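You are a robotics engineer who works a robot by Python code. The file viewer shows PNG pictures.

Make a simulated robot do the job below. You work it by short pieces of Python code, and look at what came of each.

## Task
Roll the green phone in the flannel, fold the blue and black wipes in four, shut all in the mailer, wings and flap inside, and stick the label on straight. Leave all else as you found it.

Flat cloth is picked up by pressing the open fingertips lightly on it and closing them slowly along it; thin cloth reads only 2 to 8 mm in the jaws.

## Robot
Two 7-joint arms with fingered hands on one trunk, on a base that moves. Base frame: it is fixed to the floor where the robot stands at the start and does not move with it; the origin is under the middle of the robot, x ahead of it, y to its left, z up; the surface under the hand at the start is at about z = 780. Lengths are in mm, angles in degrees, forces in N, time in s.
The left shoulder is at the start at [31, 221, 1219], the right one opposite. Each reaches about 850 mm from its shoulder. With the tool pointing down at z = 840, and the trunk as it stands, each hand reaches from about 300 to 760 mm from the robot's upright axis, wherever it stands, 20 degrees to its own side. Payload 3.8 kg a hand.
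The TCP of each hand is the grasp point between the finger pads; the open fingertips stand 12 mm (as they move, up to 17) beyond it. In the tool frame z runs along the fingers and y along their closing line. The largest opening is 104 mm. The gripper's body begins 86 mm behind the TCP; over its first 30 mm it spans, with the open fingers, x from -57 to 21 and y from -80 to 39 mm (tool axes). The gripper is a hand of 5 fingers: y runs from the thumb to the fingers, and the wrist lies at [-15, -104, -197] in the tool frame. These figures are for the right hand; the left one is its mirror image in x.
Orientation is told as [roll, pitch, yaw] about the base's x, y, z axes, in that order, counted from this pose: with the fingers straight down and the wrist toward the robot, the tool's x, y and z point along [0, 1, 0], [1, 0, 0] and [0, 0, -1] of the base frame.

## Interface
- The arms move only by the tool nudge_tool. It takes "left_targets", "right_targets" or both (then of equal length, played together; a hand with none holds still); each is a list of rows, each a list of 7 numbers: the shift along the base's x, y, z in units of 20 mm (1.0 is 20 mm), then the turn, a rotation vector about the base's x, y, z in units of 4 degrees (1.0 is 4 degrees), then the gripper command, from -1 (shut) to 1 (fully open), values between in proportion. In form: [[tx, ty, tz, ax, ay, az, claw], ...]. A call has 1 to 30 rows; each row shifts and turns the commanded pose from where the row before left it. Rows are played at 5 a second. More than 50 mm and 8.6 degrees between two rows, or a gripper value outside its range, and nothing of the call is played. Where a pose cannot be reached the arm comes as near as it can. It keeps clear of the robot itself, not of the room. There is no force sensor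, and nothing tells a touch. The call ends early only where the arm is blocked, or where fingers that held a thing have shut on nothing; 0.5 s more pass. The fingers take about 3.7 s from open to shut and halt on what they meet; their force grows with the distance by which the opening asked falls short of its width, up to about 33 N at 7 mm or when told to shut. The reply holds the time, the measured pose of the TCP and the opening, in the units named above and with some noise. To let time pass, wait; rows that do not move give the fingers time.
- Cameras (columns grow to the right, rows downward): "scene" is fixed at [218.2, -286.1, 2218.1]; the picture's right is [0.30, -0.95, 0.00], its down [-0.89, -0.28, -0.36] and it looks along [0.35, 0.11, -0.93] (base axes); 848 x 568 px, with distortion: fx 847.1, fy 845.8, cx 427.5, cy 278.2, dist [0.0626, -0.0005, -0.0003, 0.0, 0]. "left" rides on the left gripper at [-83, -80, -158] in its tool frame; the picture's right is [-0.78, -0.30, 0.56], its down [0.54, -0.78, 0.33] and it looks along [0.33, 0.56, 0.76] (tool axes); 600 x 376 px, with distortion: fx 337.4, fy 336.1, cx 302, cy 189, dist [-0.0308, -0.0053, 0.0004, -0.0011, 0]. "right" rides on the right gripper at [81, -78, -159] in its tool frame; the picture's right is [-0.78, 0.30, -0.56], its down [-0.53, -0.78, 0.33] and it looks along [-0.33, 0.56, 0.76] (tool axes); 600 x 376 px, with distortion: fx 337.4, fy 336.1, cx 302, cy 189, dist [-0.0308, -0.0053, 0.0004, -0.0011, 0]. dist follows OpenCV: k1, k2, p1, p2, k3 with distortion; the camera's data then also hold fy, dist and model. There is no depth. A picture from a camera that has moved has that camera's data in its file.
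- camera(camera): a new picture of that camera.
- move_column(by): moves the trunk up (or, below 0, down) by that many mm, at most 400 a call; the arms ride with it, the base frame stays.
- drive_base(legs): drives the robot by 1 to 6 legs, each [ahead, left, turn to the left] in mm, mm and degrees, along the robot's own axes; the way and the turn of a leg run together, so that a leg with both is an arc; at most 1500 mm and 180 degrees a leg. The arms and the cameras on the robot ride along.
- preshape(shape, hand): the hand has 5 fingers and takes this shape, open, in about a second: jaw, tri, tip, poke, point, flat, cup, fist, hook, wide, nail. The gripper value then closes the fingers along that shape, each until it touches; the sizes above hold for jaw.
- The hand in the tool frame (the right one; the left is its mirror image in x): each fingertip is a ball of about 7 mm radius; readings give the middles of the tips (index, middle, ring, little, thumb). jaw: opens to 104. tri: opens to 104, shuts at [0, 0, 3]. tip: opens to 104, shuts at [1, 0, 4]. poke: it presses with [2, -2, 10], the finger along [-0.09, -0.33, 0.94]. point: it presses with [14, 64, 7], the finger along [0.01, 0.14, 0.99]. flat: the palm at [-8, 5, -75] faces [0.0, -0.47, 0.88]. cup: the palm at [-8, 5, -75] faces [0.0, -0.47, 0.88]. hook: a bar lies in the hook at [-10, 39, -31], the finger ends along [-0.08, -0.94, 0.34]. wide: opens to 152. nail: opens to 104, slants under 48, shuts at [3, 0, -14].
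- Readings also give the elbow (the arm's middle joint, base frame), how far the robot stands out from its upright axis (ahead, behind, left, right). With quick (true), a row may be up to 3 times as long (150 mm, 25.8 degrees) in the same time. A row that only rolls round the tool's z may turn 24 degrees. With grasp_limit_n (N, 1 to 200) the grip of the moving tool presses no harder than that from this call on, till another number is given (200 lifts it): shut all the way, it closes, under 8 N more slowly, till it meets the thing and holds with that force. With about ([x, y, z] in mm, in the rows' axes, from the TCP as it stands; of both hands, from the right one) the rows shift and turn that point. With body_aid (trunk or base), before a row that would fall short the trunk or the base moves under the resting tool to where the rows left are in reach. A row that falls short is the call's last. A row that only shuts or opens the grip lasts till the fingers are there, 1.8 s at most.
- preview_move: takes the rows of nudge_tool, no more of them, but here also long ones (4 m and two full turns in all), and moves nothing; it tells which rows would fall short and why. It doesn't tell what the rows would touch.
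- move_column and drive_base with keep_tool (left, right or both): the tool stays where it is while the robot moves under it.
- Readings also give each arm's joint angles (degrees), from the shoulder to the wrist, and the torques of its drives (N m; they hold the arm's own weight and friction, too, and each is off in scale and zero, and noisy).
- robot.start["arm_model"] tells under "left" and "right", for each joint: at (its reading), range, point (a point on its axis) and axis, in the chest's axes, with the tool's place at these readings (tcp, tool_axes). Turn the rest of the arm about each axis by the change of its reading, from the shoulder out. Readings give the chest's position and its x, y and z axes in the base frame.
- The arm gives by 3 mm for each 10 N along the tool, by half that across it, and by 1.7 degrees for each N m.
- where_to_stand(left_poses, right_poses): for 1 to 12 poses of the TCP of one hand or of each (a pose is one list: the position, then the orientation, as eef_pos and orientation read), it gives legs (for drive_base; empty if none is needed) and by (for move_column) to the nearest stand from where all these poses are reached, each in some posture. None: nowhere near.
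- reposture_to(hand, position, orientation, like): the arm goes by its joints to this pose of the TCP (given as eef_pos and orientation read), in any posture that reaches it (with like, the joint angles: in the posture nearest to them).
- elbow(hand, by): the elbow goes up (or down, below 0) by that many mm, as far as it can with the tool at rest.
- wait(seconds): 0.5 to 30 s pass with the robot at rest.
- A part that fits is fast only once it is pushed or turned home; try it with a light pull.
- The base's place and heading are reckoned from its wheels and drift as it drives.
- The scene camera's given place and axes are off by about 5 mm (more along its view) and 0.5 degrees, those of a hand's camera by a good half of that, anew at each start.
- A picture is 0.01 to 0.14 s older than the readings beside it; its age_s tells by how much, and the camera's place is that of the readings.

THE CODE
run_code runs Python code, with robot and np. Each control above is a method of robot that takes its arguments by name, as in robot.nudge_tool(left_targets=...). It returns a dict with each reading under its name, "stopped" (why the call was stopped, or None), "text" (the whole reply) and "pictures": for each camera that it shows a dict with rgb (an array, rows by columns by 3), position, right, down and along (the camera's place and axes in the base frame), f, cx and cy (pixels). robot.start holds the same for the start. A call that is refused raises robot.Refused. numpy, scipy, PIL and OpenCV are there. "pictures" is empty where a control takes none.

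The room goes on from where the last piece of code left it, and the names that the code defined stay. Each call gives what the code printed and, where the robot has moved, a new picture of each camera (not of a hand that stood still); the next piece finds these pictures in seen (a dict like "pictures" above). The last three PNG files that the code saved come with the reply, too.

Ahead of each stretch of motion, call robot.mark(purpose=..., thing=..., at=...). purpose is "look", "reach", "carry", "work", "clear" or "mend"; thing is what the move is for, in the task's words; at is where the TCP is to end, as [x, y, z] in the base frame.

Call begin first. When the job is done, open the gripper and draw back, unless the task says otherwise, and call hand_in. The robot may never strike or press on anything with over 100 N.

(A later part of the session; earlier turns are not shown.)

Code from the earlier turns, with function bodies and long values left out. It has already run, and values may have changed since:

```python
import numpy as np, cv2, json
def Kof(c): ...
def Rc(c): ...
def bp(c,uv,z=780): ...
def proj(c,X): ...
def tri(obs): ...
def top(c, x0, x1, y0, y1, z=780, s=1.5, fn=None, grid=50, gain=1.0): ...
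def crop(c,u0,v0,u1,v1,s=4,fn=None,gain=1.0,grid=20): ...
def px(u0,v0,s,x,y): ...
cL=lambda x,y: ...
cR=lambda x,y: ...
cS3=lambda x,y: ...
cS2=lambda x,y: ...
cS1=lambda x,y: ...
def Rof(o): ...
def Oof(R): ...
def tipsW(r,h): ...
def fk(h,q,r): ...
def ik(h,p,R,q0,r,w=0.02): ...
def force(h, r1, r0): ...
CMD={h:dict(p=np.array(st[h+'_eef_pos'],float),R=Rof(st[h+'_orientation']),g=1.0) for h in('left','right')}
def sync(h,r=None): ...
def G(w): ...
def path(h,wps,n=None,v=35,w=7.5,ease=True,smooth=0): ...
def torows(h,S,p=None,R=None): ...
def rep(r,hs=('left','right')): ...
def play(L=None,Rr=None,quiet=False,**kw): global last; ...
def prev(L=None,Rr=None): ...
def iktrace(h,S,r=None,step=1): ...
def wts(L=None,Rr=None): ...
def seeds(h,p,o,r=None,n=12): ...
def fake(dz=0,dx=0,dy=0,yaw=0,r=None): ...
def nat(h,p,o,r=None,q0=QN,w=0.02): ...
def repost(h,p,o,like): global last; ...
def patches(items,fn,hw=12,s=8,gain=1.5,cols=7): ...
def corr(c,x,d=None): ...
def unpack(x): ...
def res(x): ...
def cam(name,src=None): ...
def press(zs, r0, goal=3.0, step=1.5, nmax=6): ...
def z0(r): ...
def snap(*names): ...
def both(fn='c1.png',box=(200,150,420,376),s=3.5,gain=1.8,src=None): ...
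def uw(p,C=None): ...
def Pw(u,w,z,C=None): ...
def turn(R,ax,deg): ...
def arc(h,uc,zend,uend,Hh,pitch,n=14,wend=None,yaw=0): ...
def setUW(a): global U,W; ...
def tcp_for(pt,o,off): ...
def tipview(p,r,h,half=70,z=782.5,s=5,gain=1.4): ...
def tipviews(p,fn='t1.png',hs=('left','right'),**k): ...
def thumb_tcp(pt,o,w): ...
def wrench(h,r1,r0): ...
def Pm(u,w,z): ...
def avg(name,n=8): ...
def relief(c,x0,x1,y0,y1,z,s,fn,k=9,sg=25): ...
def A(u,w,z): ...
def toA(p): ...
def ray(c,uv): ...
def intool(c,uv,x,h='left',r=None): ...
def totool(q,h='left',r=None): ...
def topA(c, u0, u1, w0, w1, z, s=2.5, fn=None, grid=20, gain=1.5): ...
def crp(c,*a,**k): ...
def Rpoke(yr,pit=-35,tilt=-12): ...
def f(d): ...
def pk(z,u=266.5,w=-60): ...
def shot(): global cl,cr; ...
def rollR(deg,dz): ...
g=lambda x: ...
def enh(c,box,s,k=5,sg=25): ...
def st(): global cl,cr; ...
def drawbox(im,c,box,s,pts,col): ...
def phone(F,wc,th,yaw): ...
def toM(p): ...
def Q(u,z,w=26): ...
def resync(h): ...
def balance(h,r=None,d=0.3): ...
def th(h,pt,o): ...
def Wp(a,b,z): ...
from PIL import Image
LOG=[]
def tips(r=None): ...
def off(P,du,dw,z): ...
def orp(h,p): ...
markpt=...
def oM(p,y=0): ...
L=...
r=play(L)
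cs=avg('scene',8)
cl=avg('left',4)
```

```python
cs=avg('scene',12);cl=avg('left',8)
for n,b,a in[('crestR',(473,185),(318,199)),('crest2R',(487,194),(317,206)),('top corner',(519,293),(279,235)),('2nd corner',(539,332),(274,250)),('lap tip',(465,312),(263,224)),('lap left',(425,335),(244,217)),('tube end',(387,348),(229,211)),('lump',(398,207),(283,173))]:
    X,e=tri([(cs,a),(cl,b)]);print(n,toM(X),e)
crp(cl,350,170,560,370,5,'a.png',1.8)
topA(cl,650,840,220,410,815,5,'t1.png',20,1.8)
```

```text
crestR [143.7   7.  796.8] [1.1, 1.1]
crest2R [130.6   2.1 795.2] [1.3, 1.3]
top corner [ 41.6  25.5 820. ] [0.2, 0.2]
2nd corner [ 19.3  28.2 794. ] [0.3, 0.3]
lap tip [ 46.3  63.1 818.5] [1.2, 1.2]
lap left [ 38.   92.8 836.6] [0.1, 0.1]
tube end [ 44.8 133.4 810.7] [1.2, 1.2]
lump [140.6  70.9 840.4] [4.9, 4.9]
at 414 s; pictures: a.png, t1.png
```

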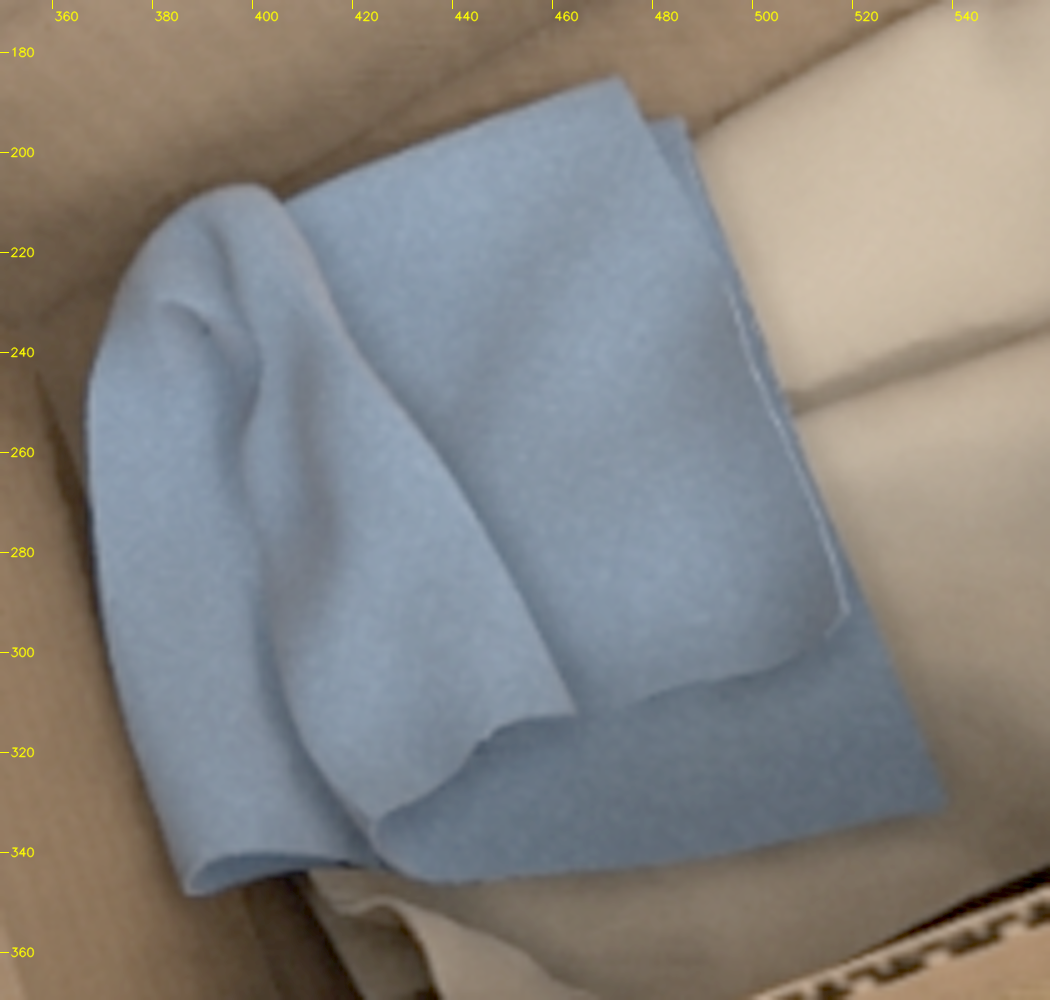

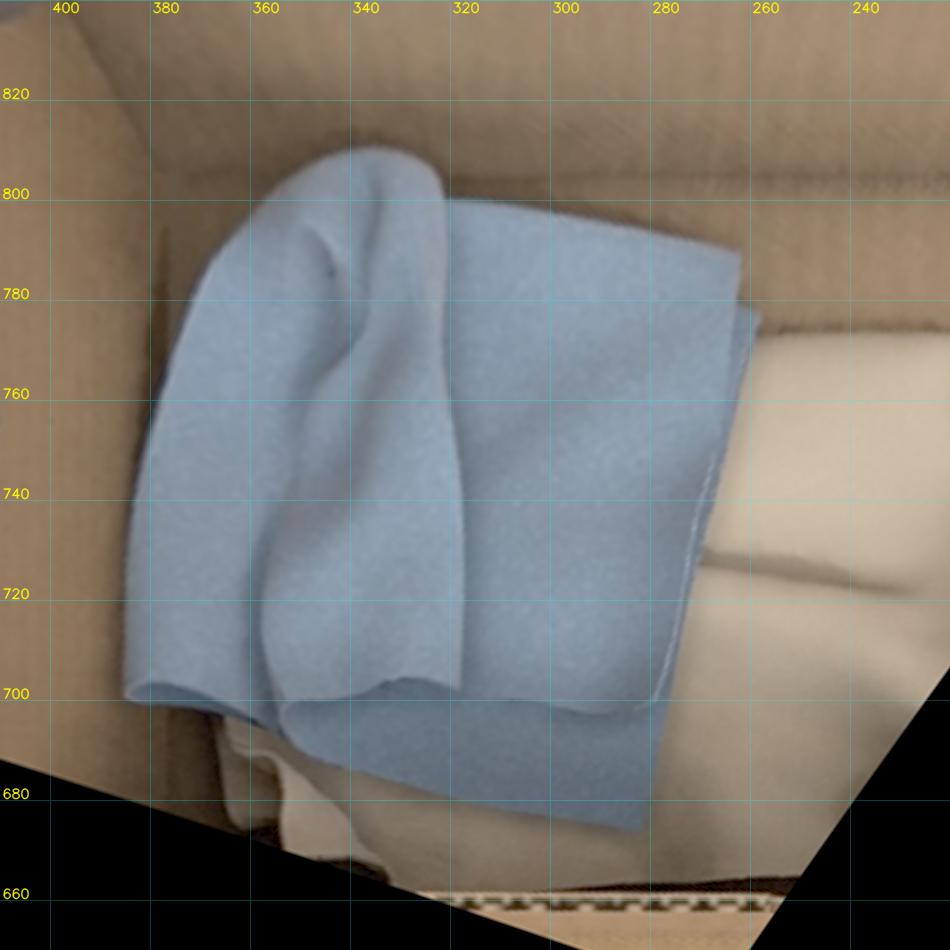

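```python
cs=avg('scene',14);cr_=avg('right',10)
def gam(c,g=0.55,k=1.5):
    d=dict(c);d['rgb']=255*np.clip((np.clip(c['rgb'],0,255)/255.)**g*k-0.25,0,1);return d
topA(gam(cs),640,900,-230,10,790,4.2,'t1.png',20,1.0)
crp(gam(cr_),120,0,330,150,5,'b.png',1.0)
```

```text
at 414 s; pictures: t1.png, b.png
```

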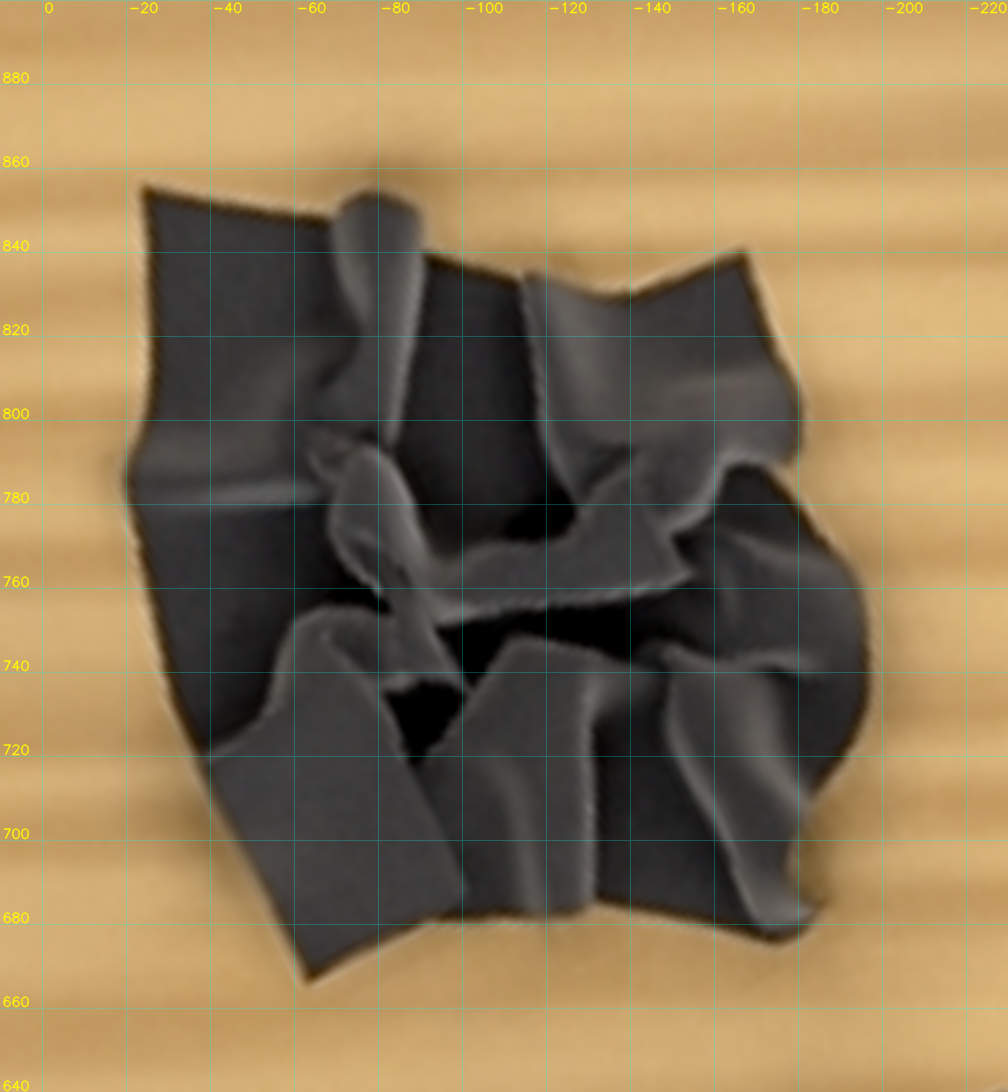

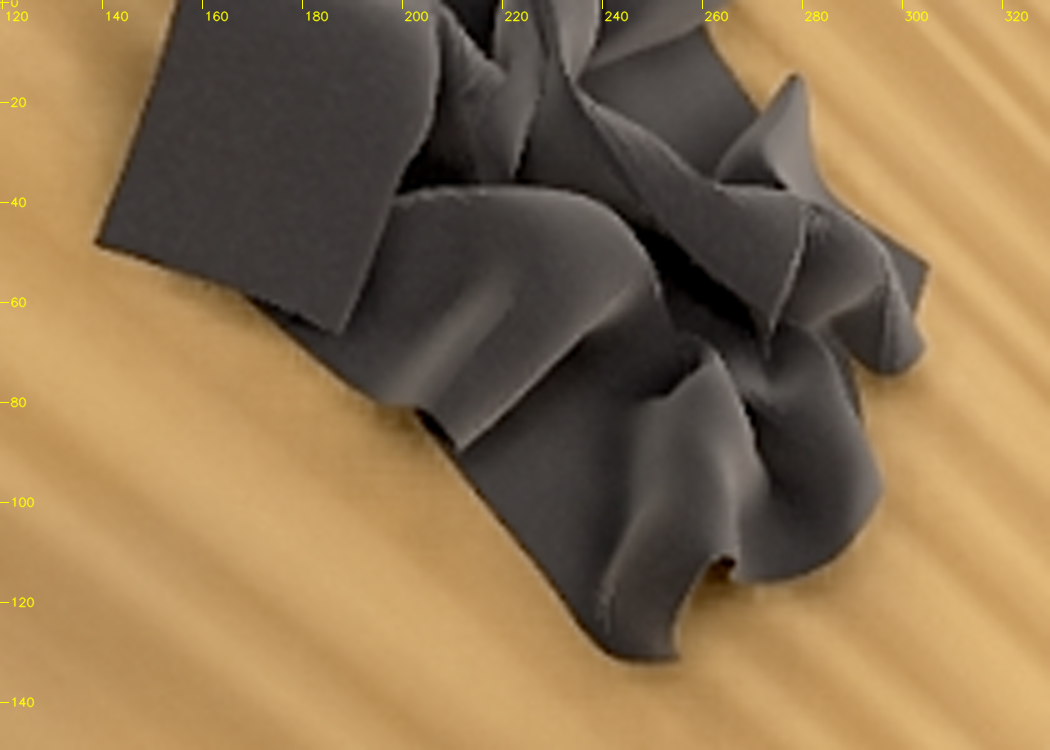

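```python
def oY(p,y):
    # tilt p about the hand's own cross axis, yaw y from the table's axes
    return Rof([0,p,-9.7+y])
oL=oY(-20,-34);oR=oY(-20,34)
tL=np.array([0,-18.5,2.5]);tR=np.array([0,-18.5,3.0])
pL=tcp_for(A(680,-66,812),oL,tL);pR=tcp_for(A(689,-169,812),oR,tR)
L=path('left',[(A(680,200,945),oY(-10,-10),G(24),5),(A(650,20,915),oY(-16,-26),None,6),(pL+[0,0,25],oL,None,4),(pL,None,None,2)],smooth=2)
Rr=path('right',[(None,None,G(24),7),(A(640,-215,860),oY(-14,26),None,5),(pR+[0,0,22],oR,None,3),(pR,None,None,2)],smooth=2)
r=prev(L,Rr)
# the end of the drag
eL=tcp_for(A(457,26,788),oY(-20,-30),tL);eR=tcp_for(A(457,-190,788),oY(-20,34),tR)
r2=prev(L+path('left',[(eL,oY(-20,-30),None,1)]),Rr+path('right',[(eR,oY(-20,34),None,1)]))
```

```text
every row is in reach
left fingertips at the last pose, as now bent (base frame): [[684.0, -215.0, 825.0], [696.0, -202.0, 825.0], [670.0, -156.0, 869.0], [675.0, -145.0, 875.0], [656.0, -175.0, 809.0]]
right fingertips at the last pose, as now bent (base frame): [[688.0, -259.0, 826.0], [695.0, -275.0, 826.0], [701.0, -291.0, 829.0], [705.0, -305.0, 841.0], [643.0, -286.0, 808.0]]
every row is in reach
left fingertips at the last pose, as now bent (base frame): [[482.0, -85.0, 801.0], [493.0, -71.0, 801.0], [464.0, -27.0, 845.0], [468.0, -16.0, 851.0], [451.0, -47.0, 785.0]]
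right fingertips at the last pose, as now bent (base frame): [[456.0, -241.0, 802.0], [463.0, -256.0, 802.0], [469.0, -272.0, 805.0], [473.0, -287.0, 817.0], [411.0, -268.0, 784.0]]
at 414 s; pictures: scene
```

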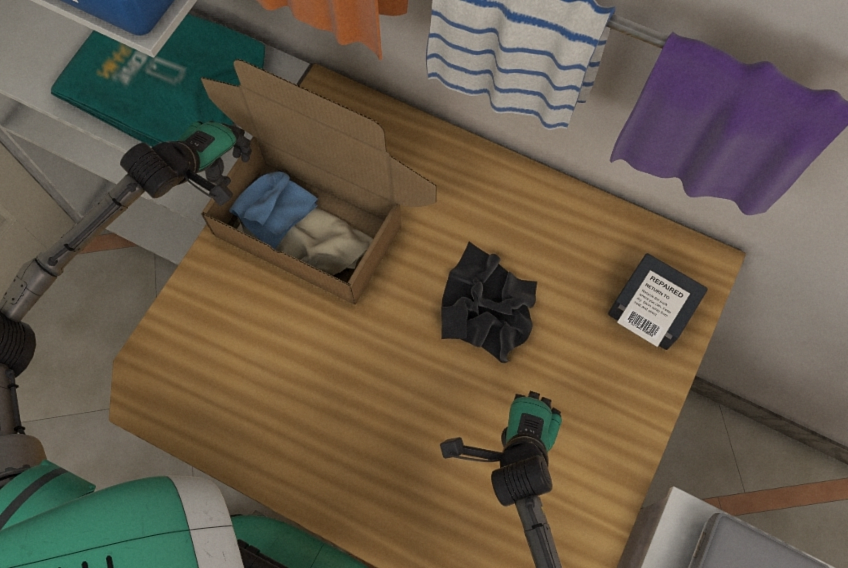

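```python
oL=oY(-22,-29);oR=oY(-22,29)
pL=tcp_for(A(680,-66,815),oL,tL);pR=tcp_for(A(689,-169,815),oR,tR)
L=path('left',[(A(680,200,945),oY(-10,-10),G(24),5),(A(650,20,920),oY(-16,-24),None,6),(pL+[0,0,25],oL,None,4),(pL,None,None,2)],smooth=2)
Rr=path('right',[(None,None,G(24),7),(A(640,-215,865),oY(-14,24),None,5),(pR+[0,0,22],oR,None,3),(pR,None,None,2)],smooth=2)
r=prev(L,Rr)
if 'every row' in r['text']:
    robot.mark(purpose='reach',thing='black wipe',at=(pL-[0,0,26]).tolist())
    r0=play(L,Rr);r0['left_z0']=pL[2];r0['right_z0']=pR[2]
    cl=avg('left',4);cr_=avg('right',4)
    tl=tipsW(r0,'left')[4];tr_=tipsW(r0,'right')[4];print(toA(tl),toA(tr_))
    markpt(gam(cl),[tl,[*tl[:2],783]],(260,130,500,376),4,'a.png',1);markpt(gam(cr_),[tr_,[*tr_[:2],783]],(120,130,360,376),4,'b.png',1)
```

```text
every row is in reach
left fingertips at the last pose, as now bent (base frame): [[687.0, -212.0, 830.0], [697.0, -199.0, 830.0], [667.0, -154.0, 872.0], [670.0, -142.0, 878.0], [656.0, -176.0, 812.0]]
right fingertips at the last pose, as now bent (base frame): [[689.0, -263.0, 830.0], [695.0, -279.0, 830.0], [699.0, -295.0, 834.0], [702.0, -310.0, 846.0], [643.0, -285.0, 810.0]]
left [672.3, -190.4, 823.9] [0.1, -22.2, -38.6] w 25.7 err [ 0.5 -0.6 -0.3] q [71, 15, -75, 80, 21, -44, 49]
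right [666.1, -276.7, 823.8] [0.1, -22.0, 19.4] w 26.3 err [ 0.3  0.7 -0.9] q [74, 57, -78, 93, 58, -22, 20]
[679.2 -65.9 813.6] [ 687.9 -169.3  813. ]
at 418 s; pictures: scene, right, left, a.png, b.png
```

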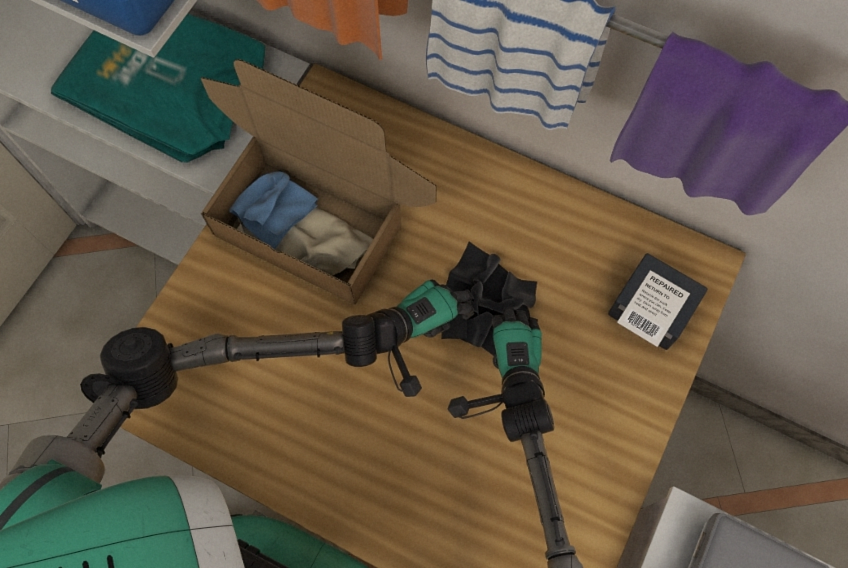

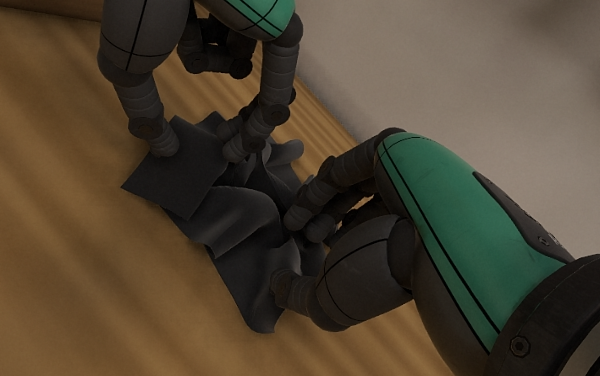

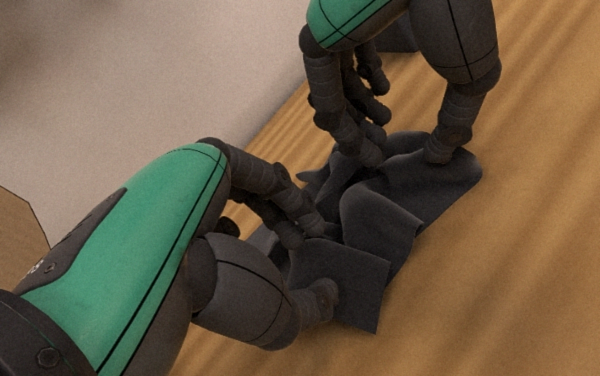

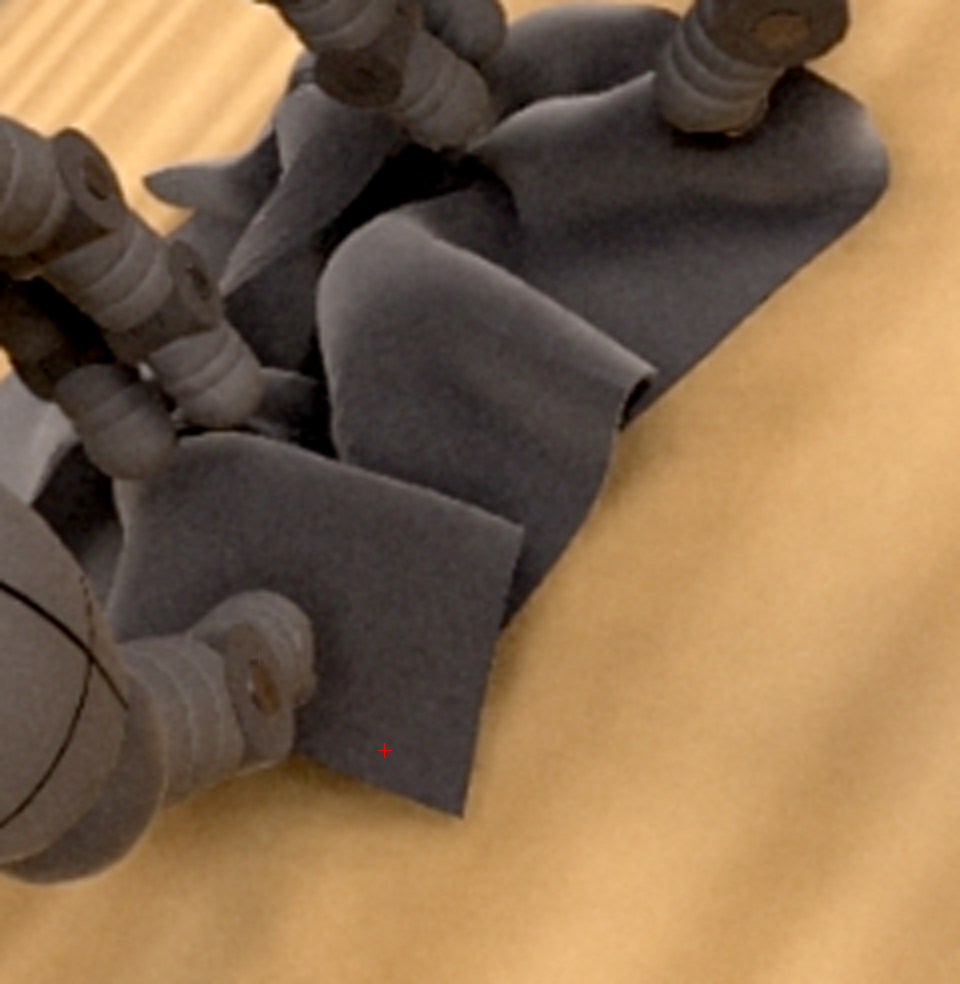

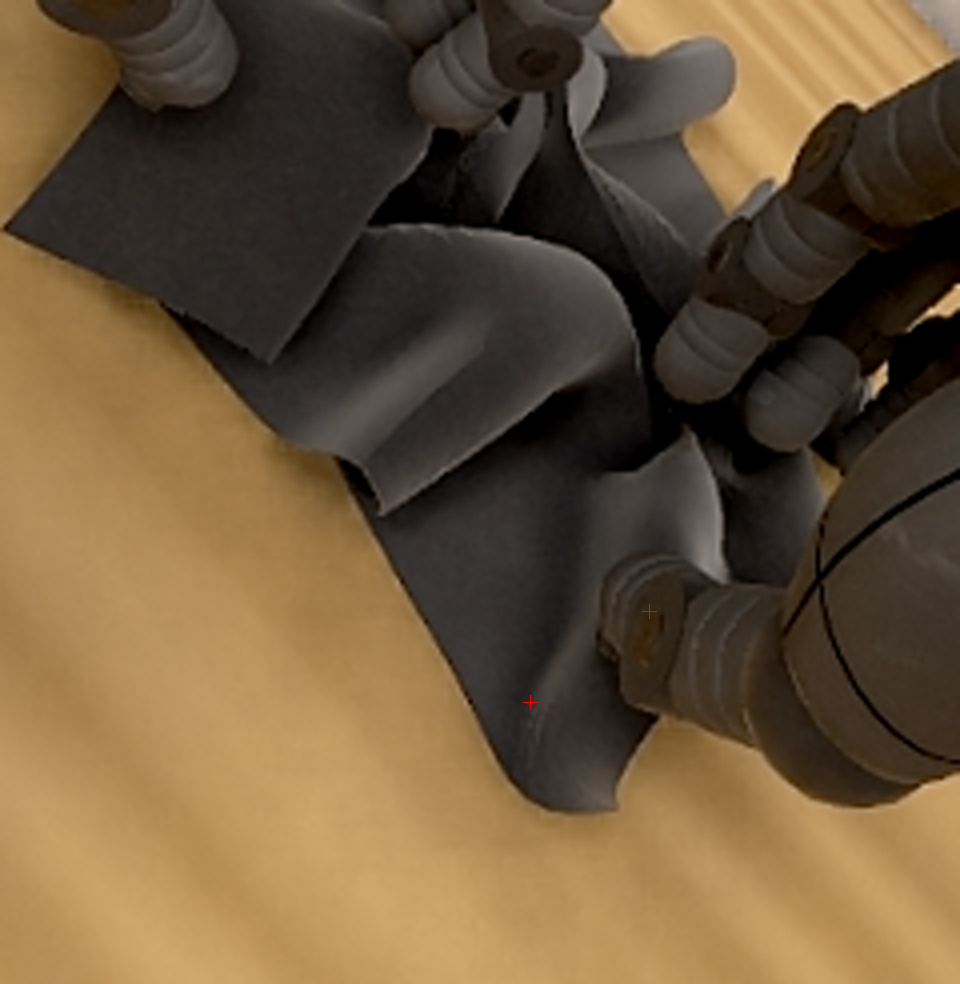

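```python
pL=tcp_for(A(681,-67,798),oL,tL);pR=tcp_for(A(686,-167,798),oR,tR)
r0=play(path('left',[(pL,None,None,2)]),path('right',[(pR,None,None,2)]),quiet=True);r0['left_z0']=pL[2];r0['right_z0']=pR[2]
r=press({'left':pL[2]-7,'right':pR[2]-7},r0,goal=4.0,step=1.4,nmax=4)
tips()
zL=CMD['left']['p'][2]-pL[2]+798;zR=CMD['right']['p'][2]-pR[2]+798;print(zL,zR)
robot.mark(purpose='work',thing='black wipe',at=tcp_for(A(457,26,zL),oL,tL).tolist())
L=path('left',[(tcp_for(A(590,4,zL-.3),oL,tL),None,None,8)]);Rr=path('right',[(tcp_for(A(590,-186,zR-.3),oR,tR),None,None,8)])
r=play(L,Rr)
for h in('left','right'):print(h,force(h,r,r0).round(1))
cs=avg('scene',10);topA(gam(cs),520,860,-260,80,785,3,'t1.png',20,1.0)
```

```text
left 800.2481816146113 e 0.0 F [-0.7  1.   0.9]
right 800.7117735418948 e -0.1 F [-0.7  0.3  1.4]
left 798.8481816146113 e -0.2 F [ 1.3 -1.8 -1.5]
right 799.3117735418948 e 0.5 F [1.6 0.6 1.2]
left 797.4481816146114 e 0.7 F [-0.   0.5  1.2]
right 797.9117735418948 e 2.3 F [1.5 0.2 3.8]
left 796.0481816146114 e 1.8 F [-0.5  0.9  4.3]
left w24.4 z797.2 o[0.1, -22.2, -38.6] i[18.6  4.2] m[18.8  4.1] t[-19.2   3.3] zW i800.3 m800.5 t786.9
right w26.3 z798.7 o[0.0, -22.1, 19.5] i[17.7  3.2] m[18.9  3.5] t[-19.    1.8] zW i802.4 m802.6 t789.9
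786.8000000000001 788.2
left [595.7, -105.9, 798.9] [0.0, -22.6, -38.5] w 23.0 err [ 0.8 -0.3  3.2] q [60, 34, -74, 107, 11, -49, 56]
right [565.5, -277.0, 799.6] [0.0, -22.1, 19.4] w 25.5 err [0.1 0.5 2. ] q [56, 72, -70, 113, 35, -20, 40]
left [ 8.1 -8.8  5.8]
right [12.   3.8  2.9]
at 424 s; pictures: scene, right, left, t1.png
```

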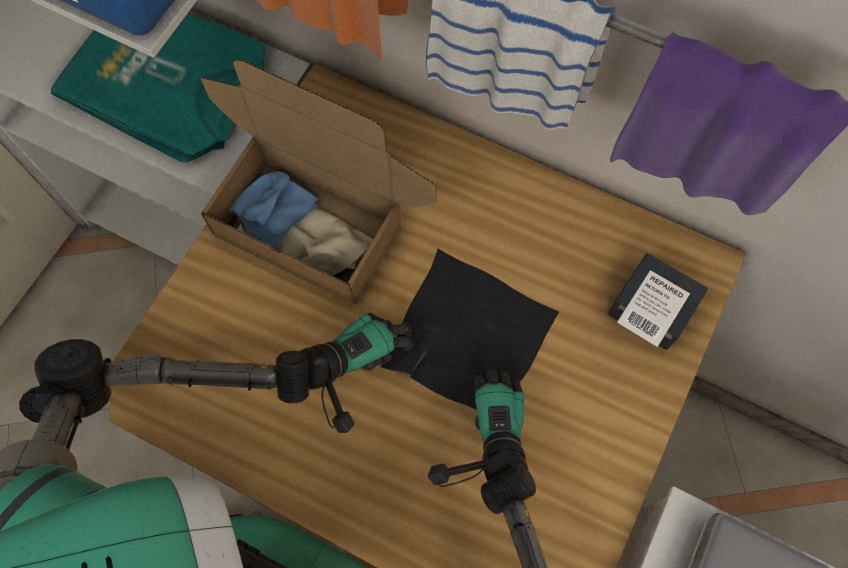

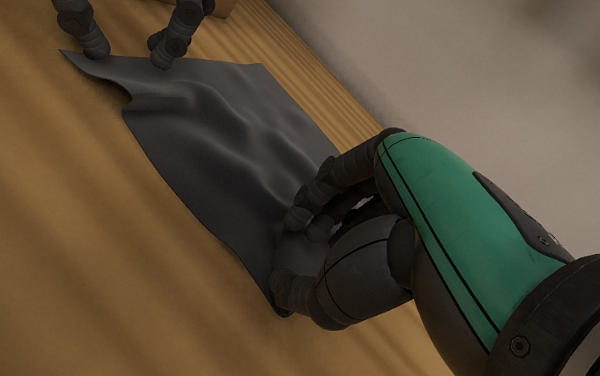

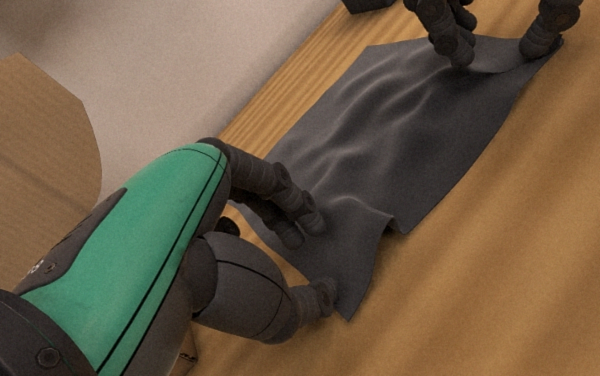

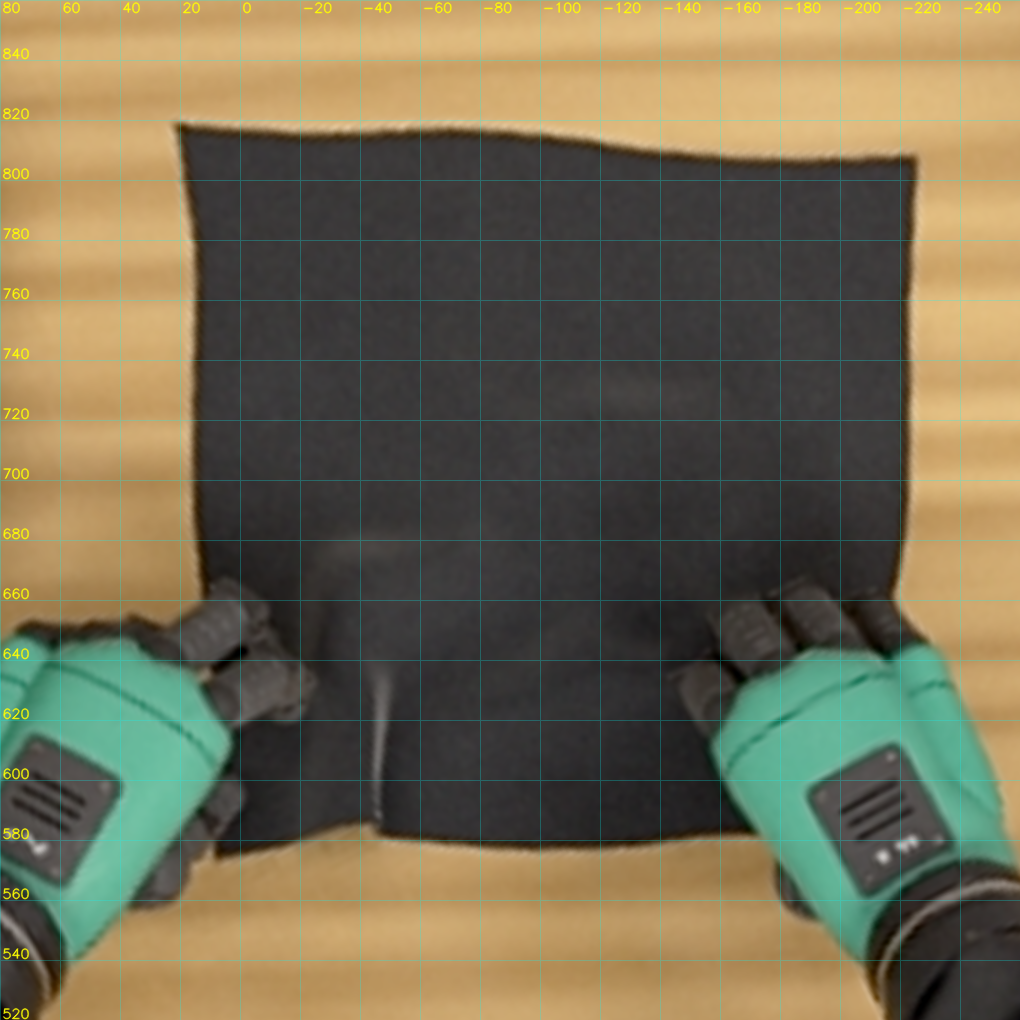

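```python
L=path('left',[(tcp_for(A(540,30,zL+1.0),oL,tL),None,None,4),(tcp_for(A(458,38,zL+1.8),oL,tL),None,None,6)]);Rr=path('right',[(tcp_for(A(540,-184,zR),oR,tR),None,None,4),(tcp_for(A(455,-181,zR),oY(-22,33),tR),oY(-22,33),None,6)])
r=prev(L,Rr)
if 'every row' in r['text']:
    r=play(L,Rr)
    cs=avg('scene',10);topA(gam(cs),400,740,-260,80,785,3,'t1.png',20,1.0)
```

```text
every row is in reach
left fingertips at the last pose, as now bent (base frame): [[482.0, -69.0, 801.0], [492.0, -55.0, 801.0], [466.0, -14.0, 847.0], [471.0, -2.0, 852.0], [458.0, -41.0, 788.0]]
right fingertips at the last pose, as now bent (base frame): [[448.0, -236.0, 800.0], [456.0, -251.0, 801.0], [462.0, -267.0, 805.0], [464.0, -281.0, 816.0], [418.0, -255.0, 787.0]]
left [472.3, -50.4, 800.0] [-0.1, -22.2, -38.7] w 25.7 err [ 1.8 -0.5  2.2] q [49, 48, -76, 134, -2, -58, 64]
right [433.6, -247.9, 799.8] [-0.2, -22.2, 23.5] w 26.3 err [0.9 0.8 1.9] q [34, 92, -62, 137, -9, -18, 80]
at 426 s; pictures: scene, right, left, t1.png
```

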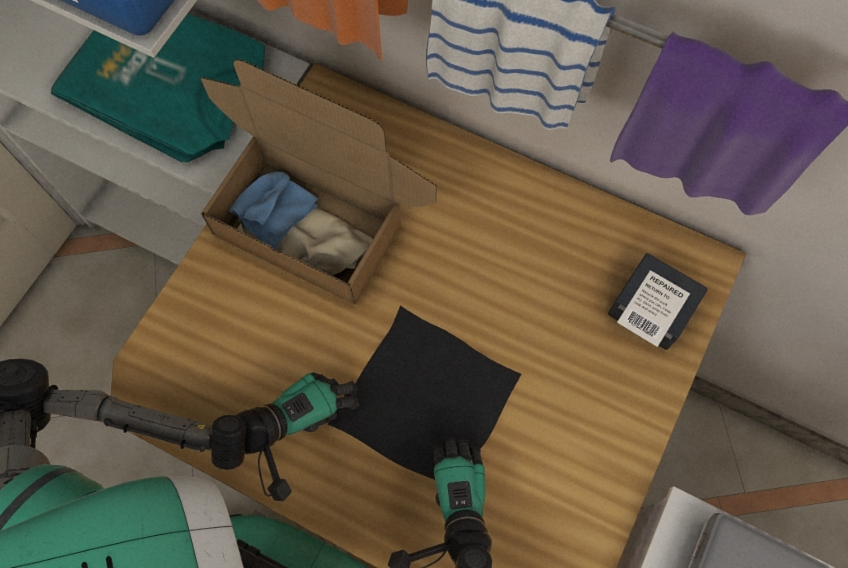

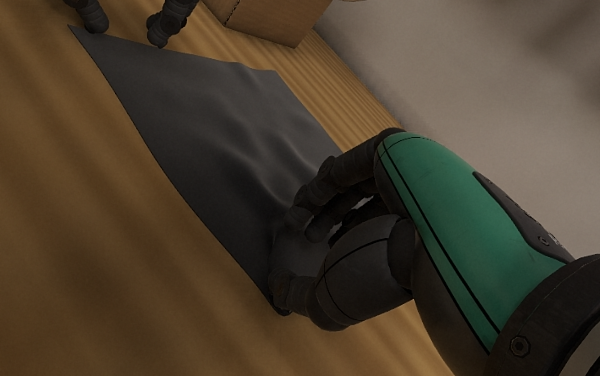

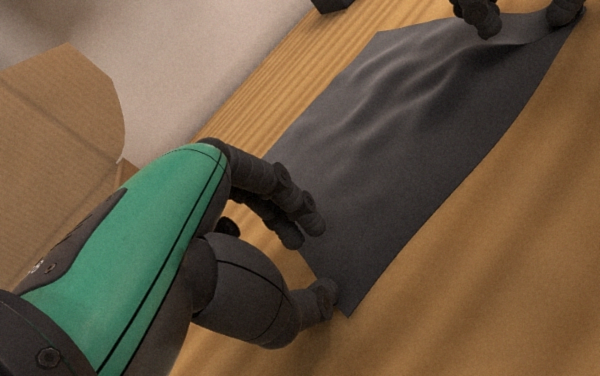

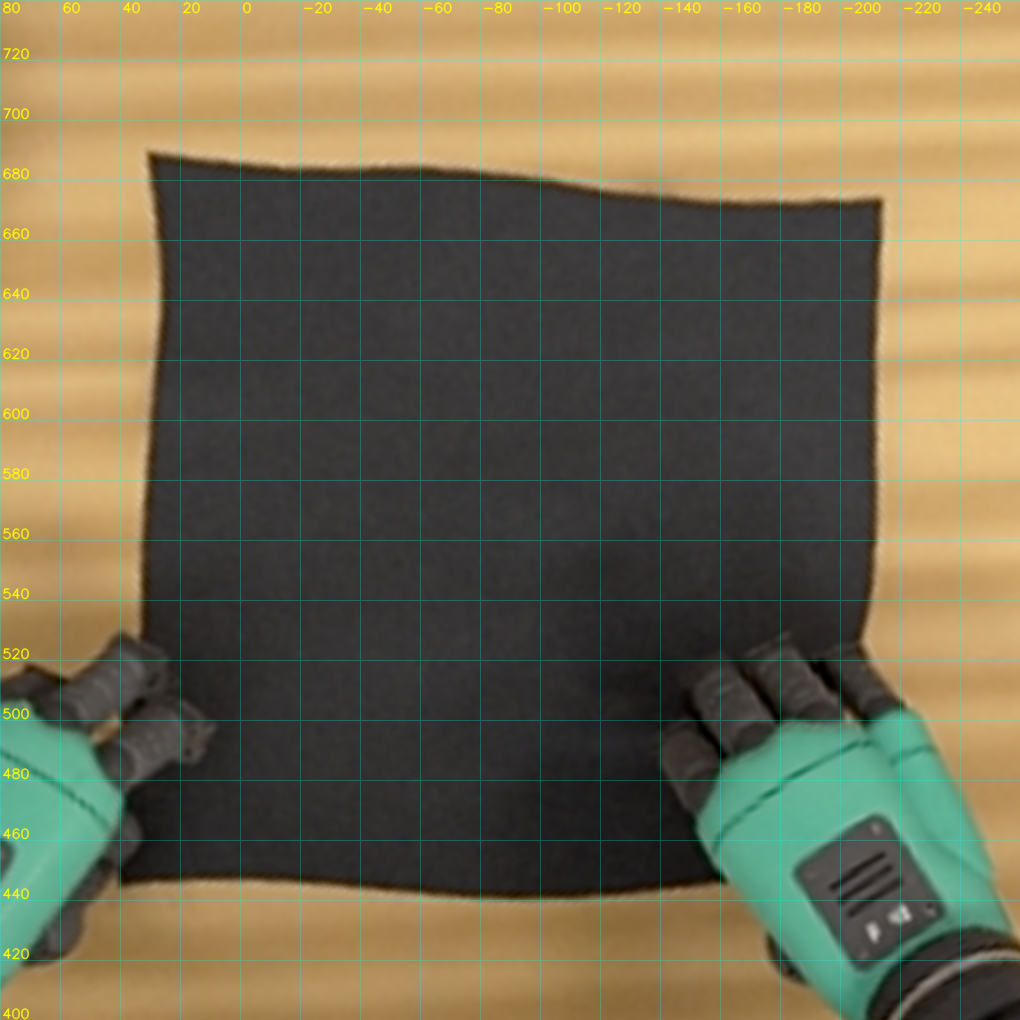

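```python
Rr=path('right',[(tcp_for(A(440,-187,zR),oY(-22,36),tR),oY(-22,36),None,3)])
r=prev(None,Rr)
if 'every row' in r['text']:
    r=play(None,Rr)
    cs=avg('scene',6);topA(gam(cs),400,740,-260,80,785,3,'t1.png',20,1.0)
    cl=avg('left',4);crp(gam(cl),280,0,600,330,3,'a.png',1)
```

```text
every row is in reach
right fingertips at the last pose, as now bent (base frame): [[431.0, -238.0, 800.0], [440.0, -252.0, 801.0], [447.0, -268.0, 805.0], [450.0, -282.0, 816.0], [402.0, -258.0, 787.0]]
right [417.0, -249.9, 799.7] [-0.2, -22.1, 26.5] w 23.8 err [0.4 1.5 1.8] q [35, 96, -64, 138, -19, -14, 88]
at 427 s; pictures: scene, right, t1.png, a.png
```

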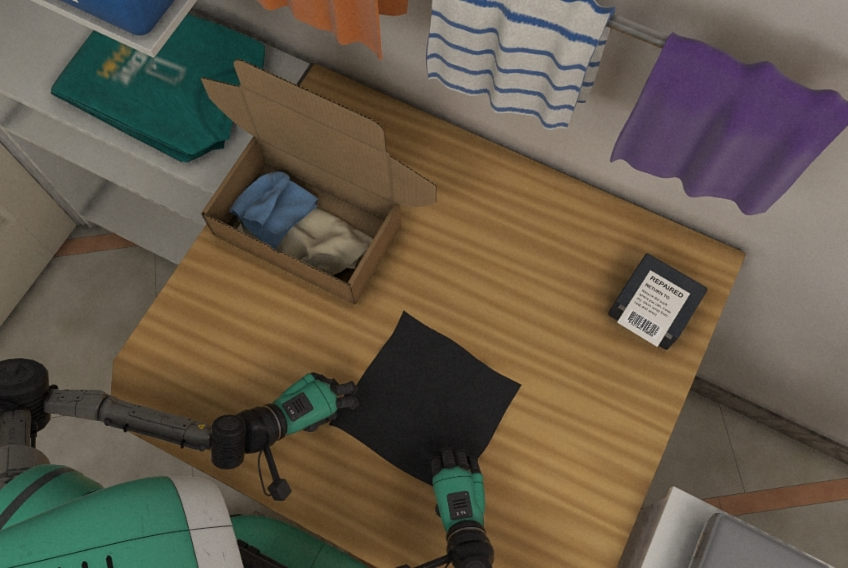

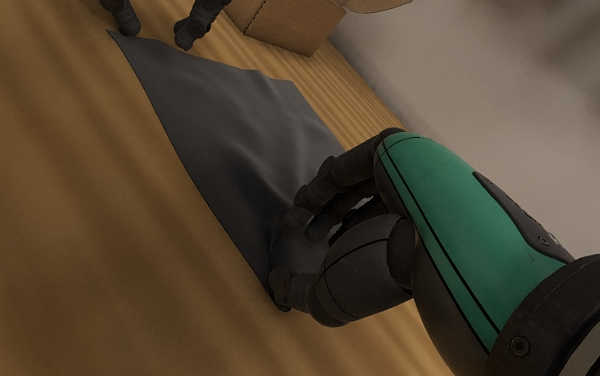

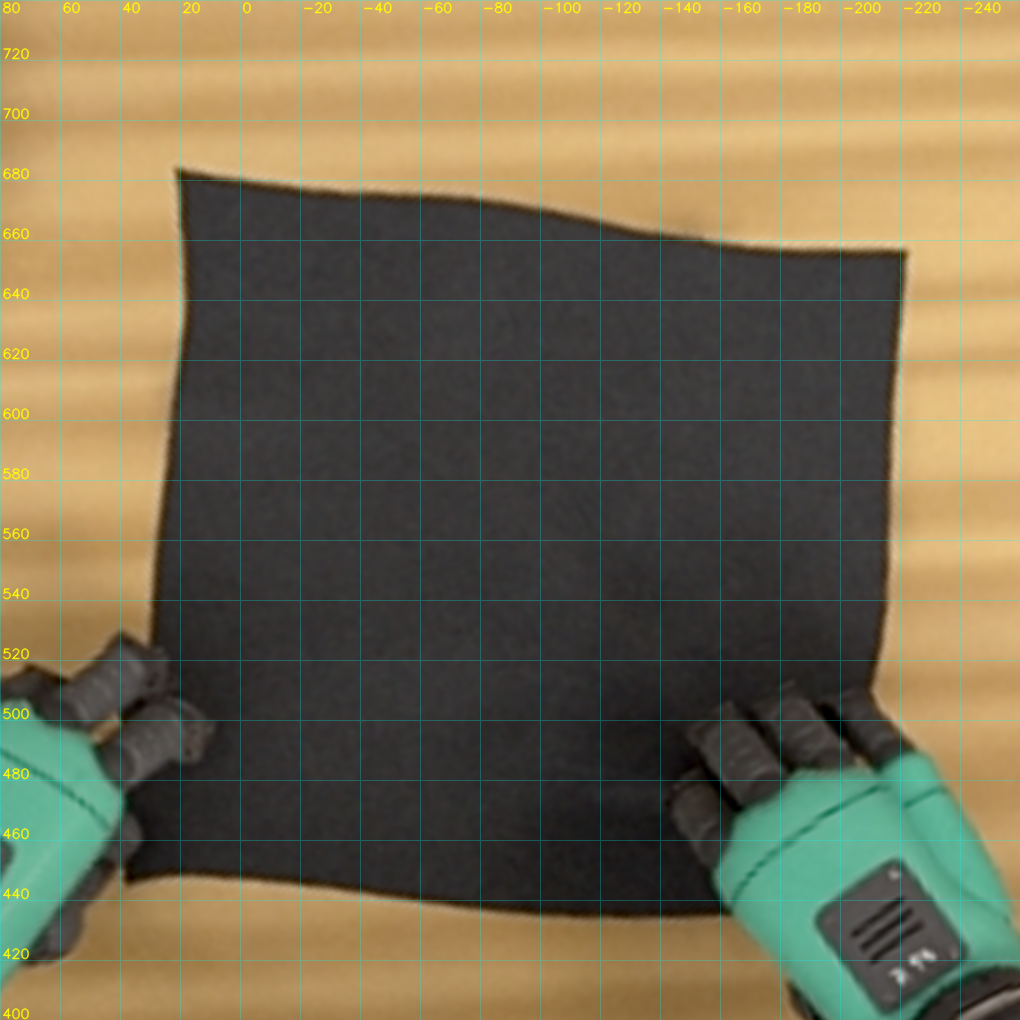

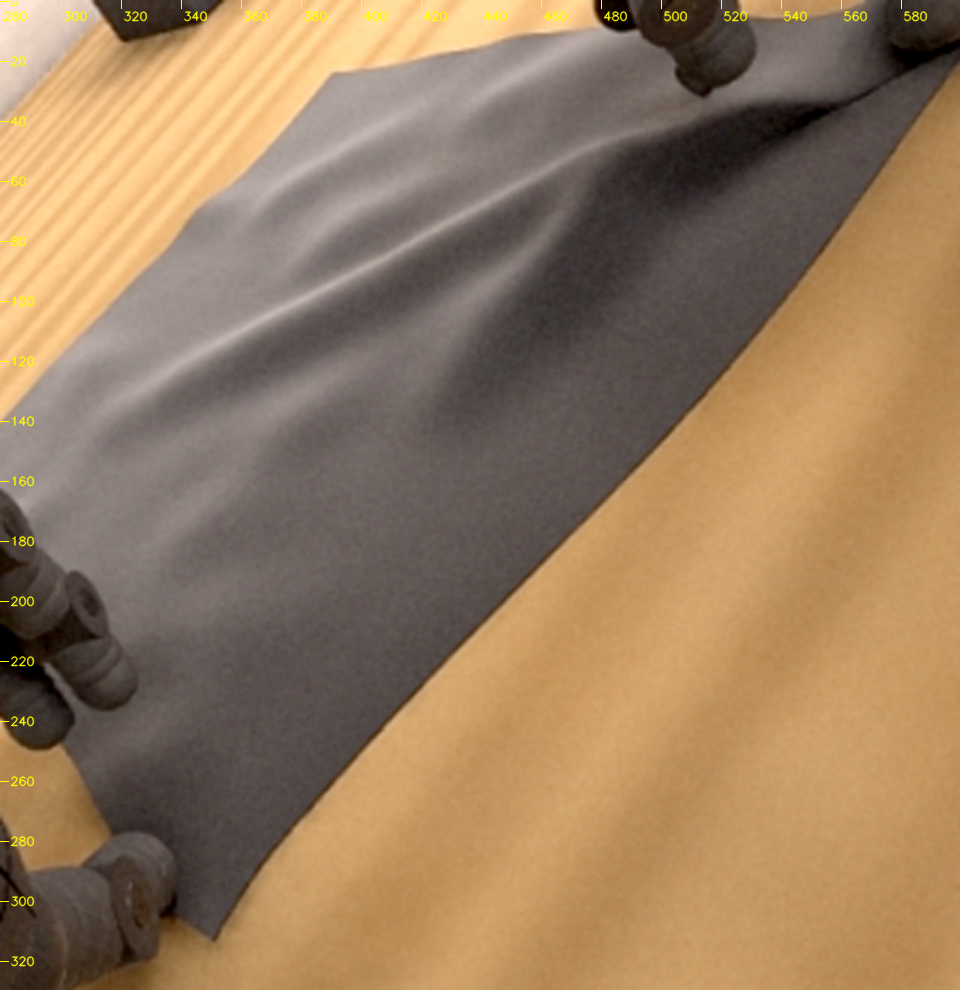

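```python
oL=oY(0,-8.5);oR=oY(-0.3,-1.5)
L=path('left',[(CMD['left']['p']+[0,0,22],None,None,2),(A(562,14,838),oL,G(70),8)],smooth=1)
Rr=path('right',[(CMD['right']['p']+[0,0,26],None,None,2),(A(542,-200,838),oR,G(70),8)],smooth=1)
r=prev(L,Rr)
if 'every row' in r['text']:
    robot.mark(purpose='reach',thing='black wipe',at=A(562,10,790).tolist())
    r=play(L,Rr)
    cs=avg('scene',8);topA(gam(cs),380,720,-260,80,783,3,'t1.png',20,1.0)
    cl=avg('left',4);cr_=avg('right',4)
    Image.fromarray(np.vstack([gam(cl)['rgb'],gam(cr_)['rgb']]).astype(np.uint8)).resize((900,1128)).save('h.png')
```

```text
every row is in reach
left fingertips at the last pose, as now bent (base frame): [[573.0, -95.0, 834.0], [578.0, -79.0, 834.0], [558.0, -56.0, 894.0], [561.0, -44.0, 900.0], [538.0, -75.0, 835.0]]
right fingertips at the last pose, as now bent (base frame): [[520.0, -285.0, 834.0], [518.0, -302.0, 834.0], [516.0, -319.0, 838.0], [514.0, -333.0, 850.0], [483.0, -284.0, 835.0]]
left [557.5, -82.1, 837.5] [-0.3, 0.0, -18.3] w 69.2 err [ 1.2 -1.2 -0.5] q [65, 24, -66, 109, 28, -88, 60]
right [502.0, -288.2, 837.1] [-0.1, -0.3, -11.0] w 66.9 err [ 1.4  0.3 -0.9] q [43, 65, -42, 127, 39, -75, 56]
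at 430 s; pictures: scene, right, left, t1.png, h.png
```

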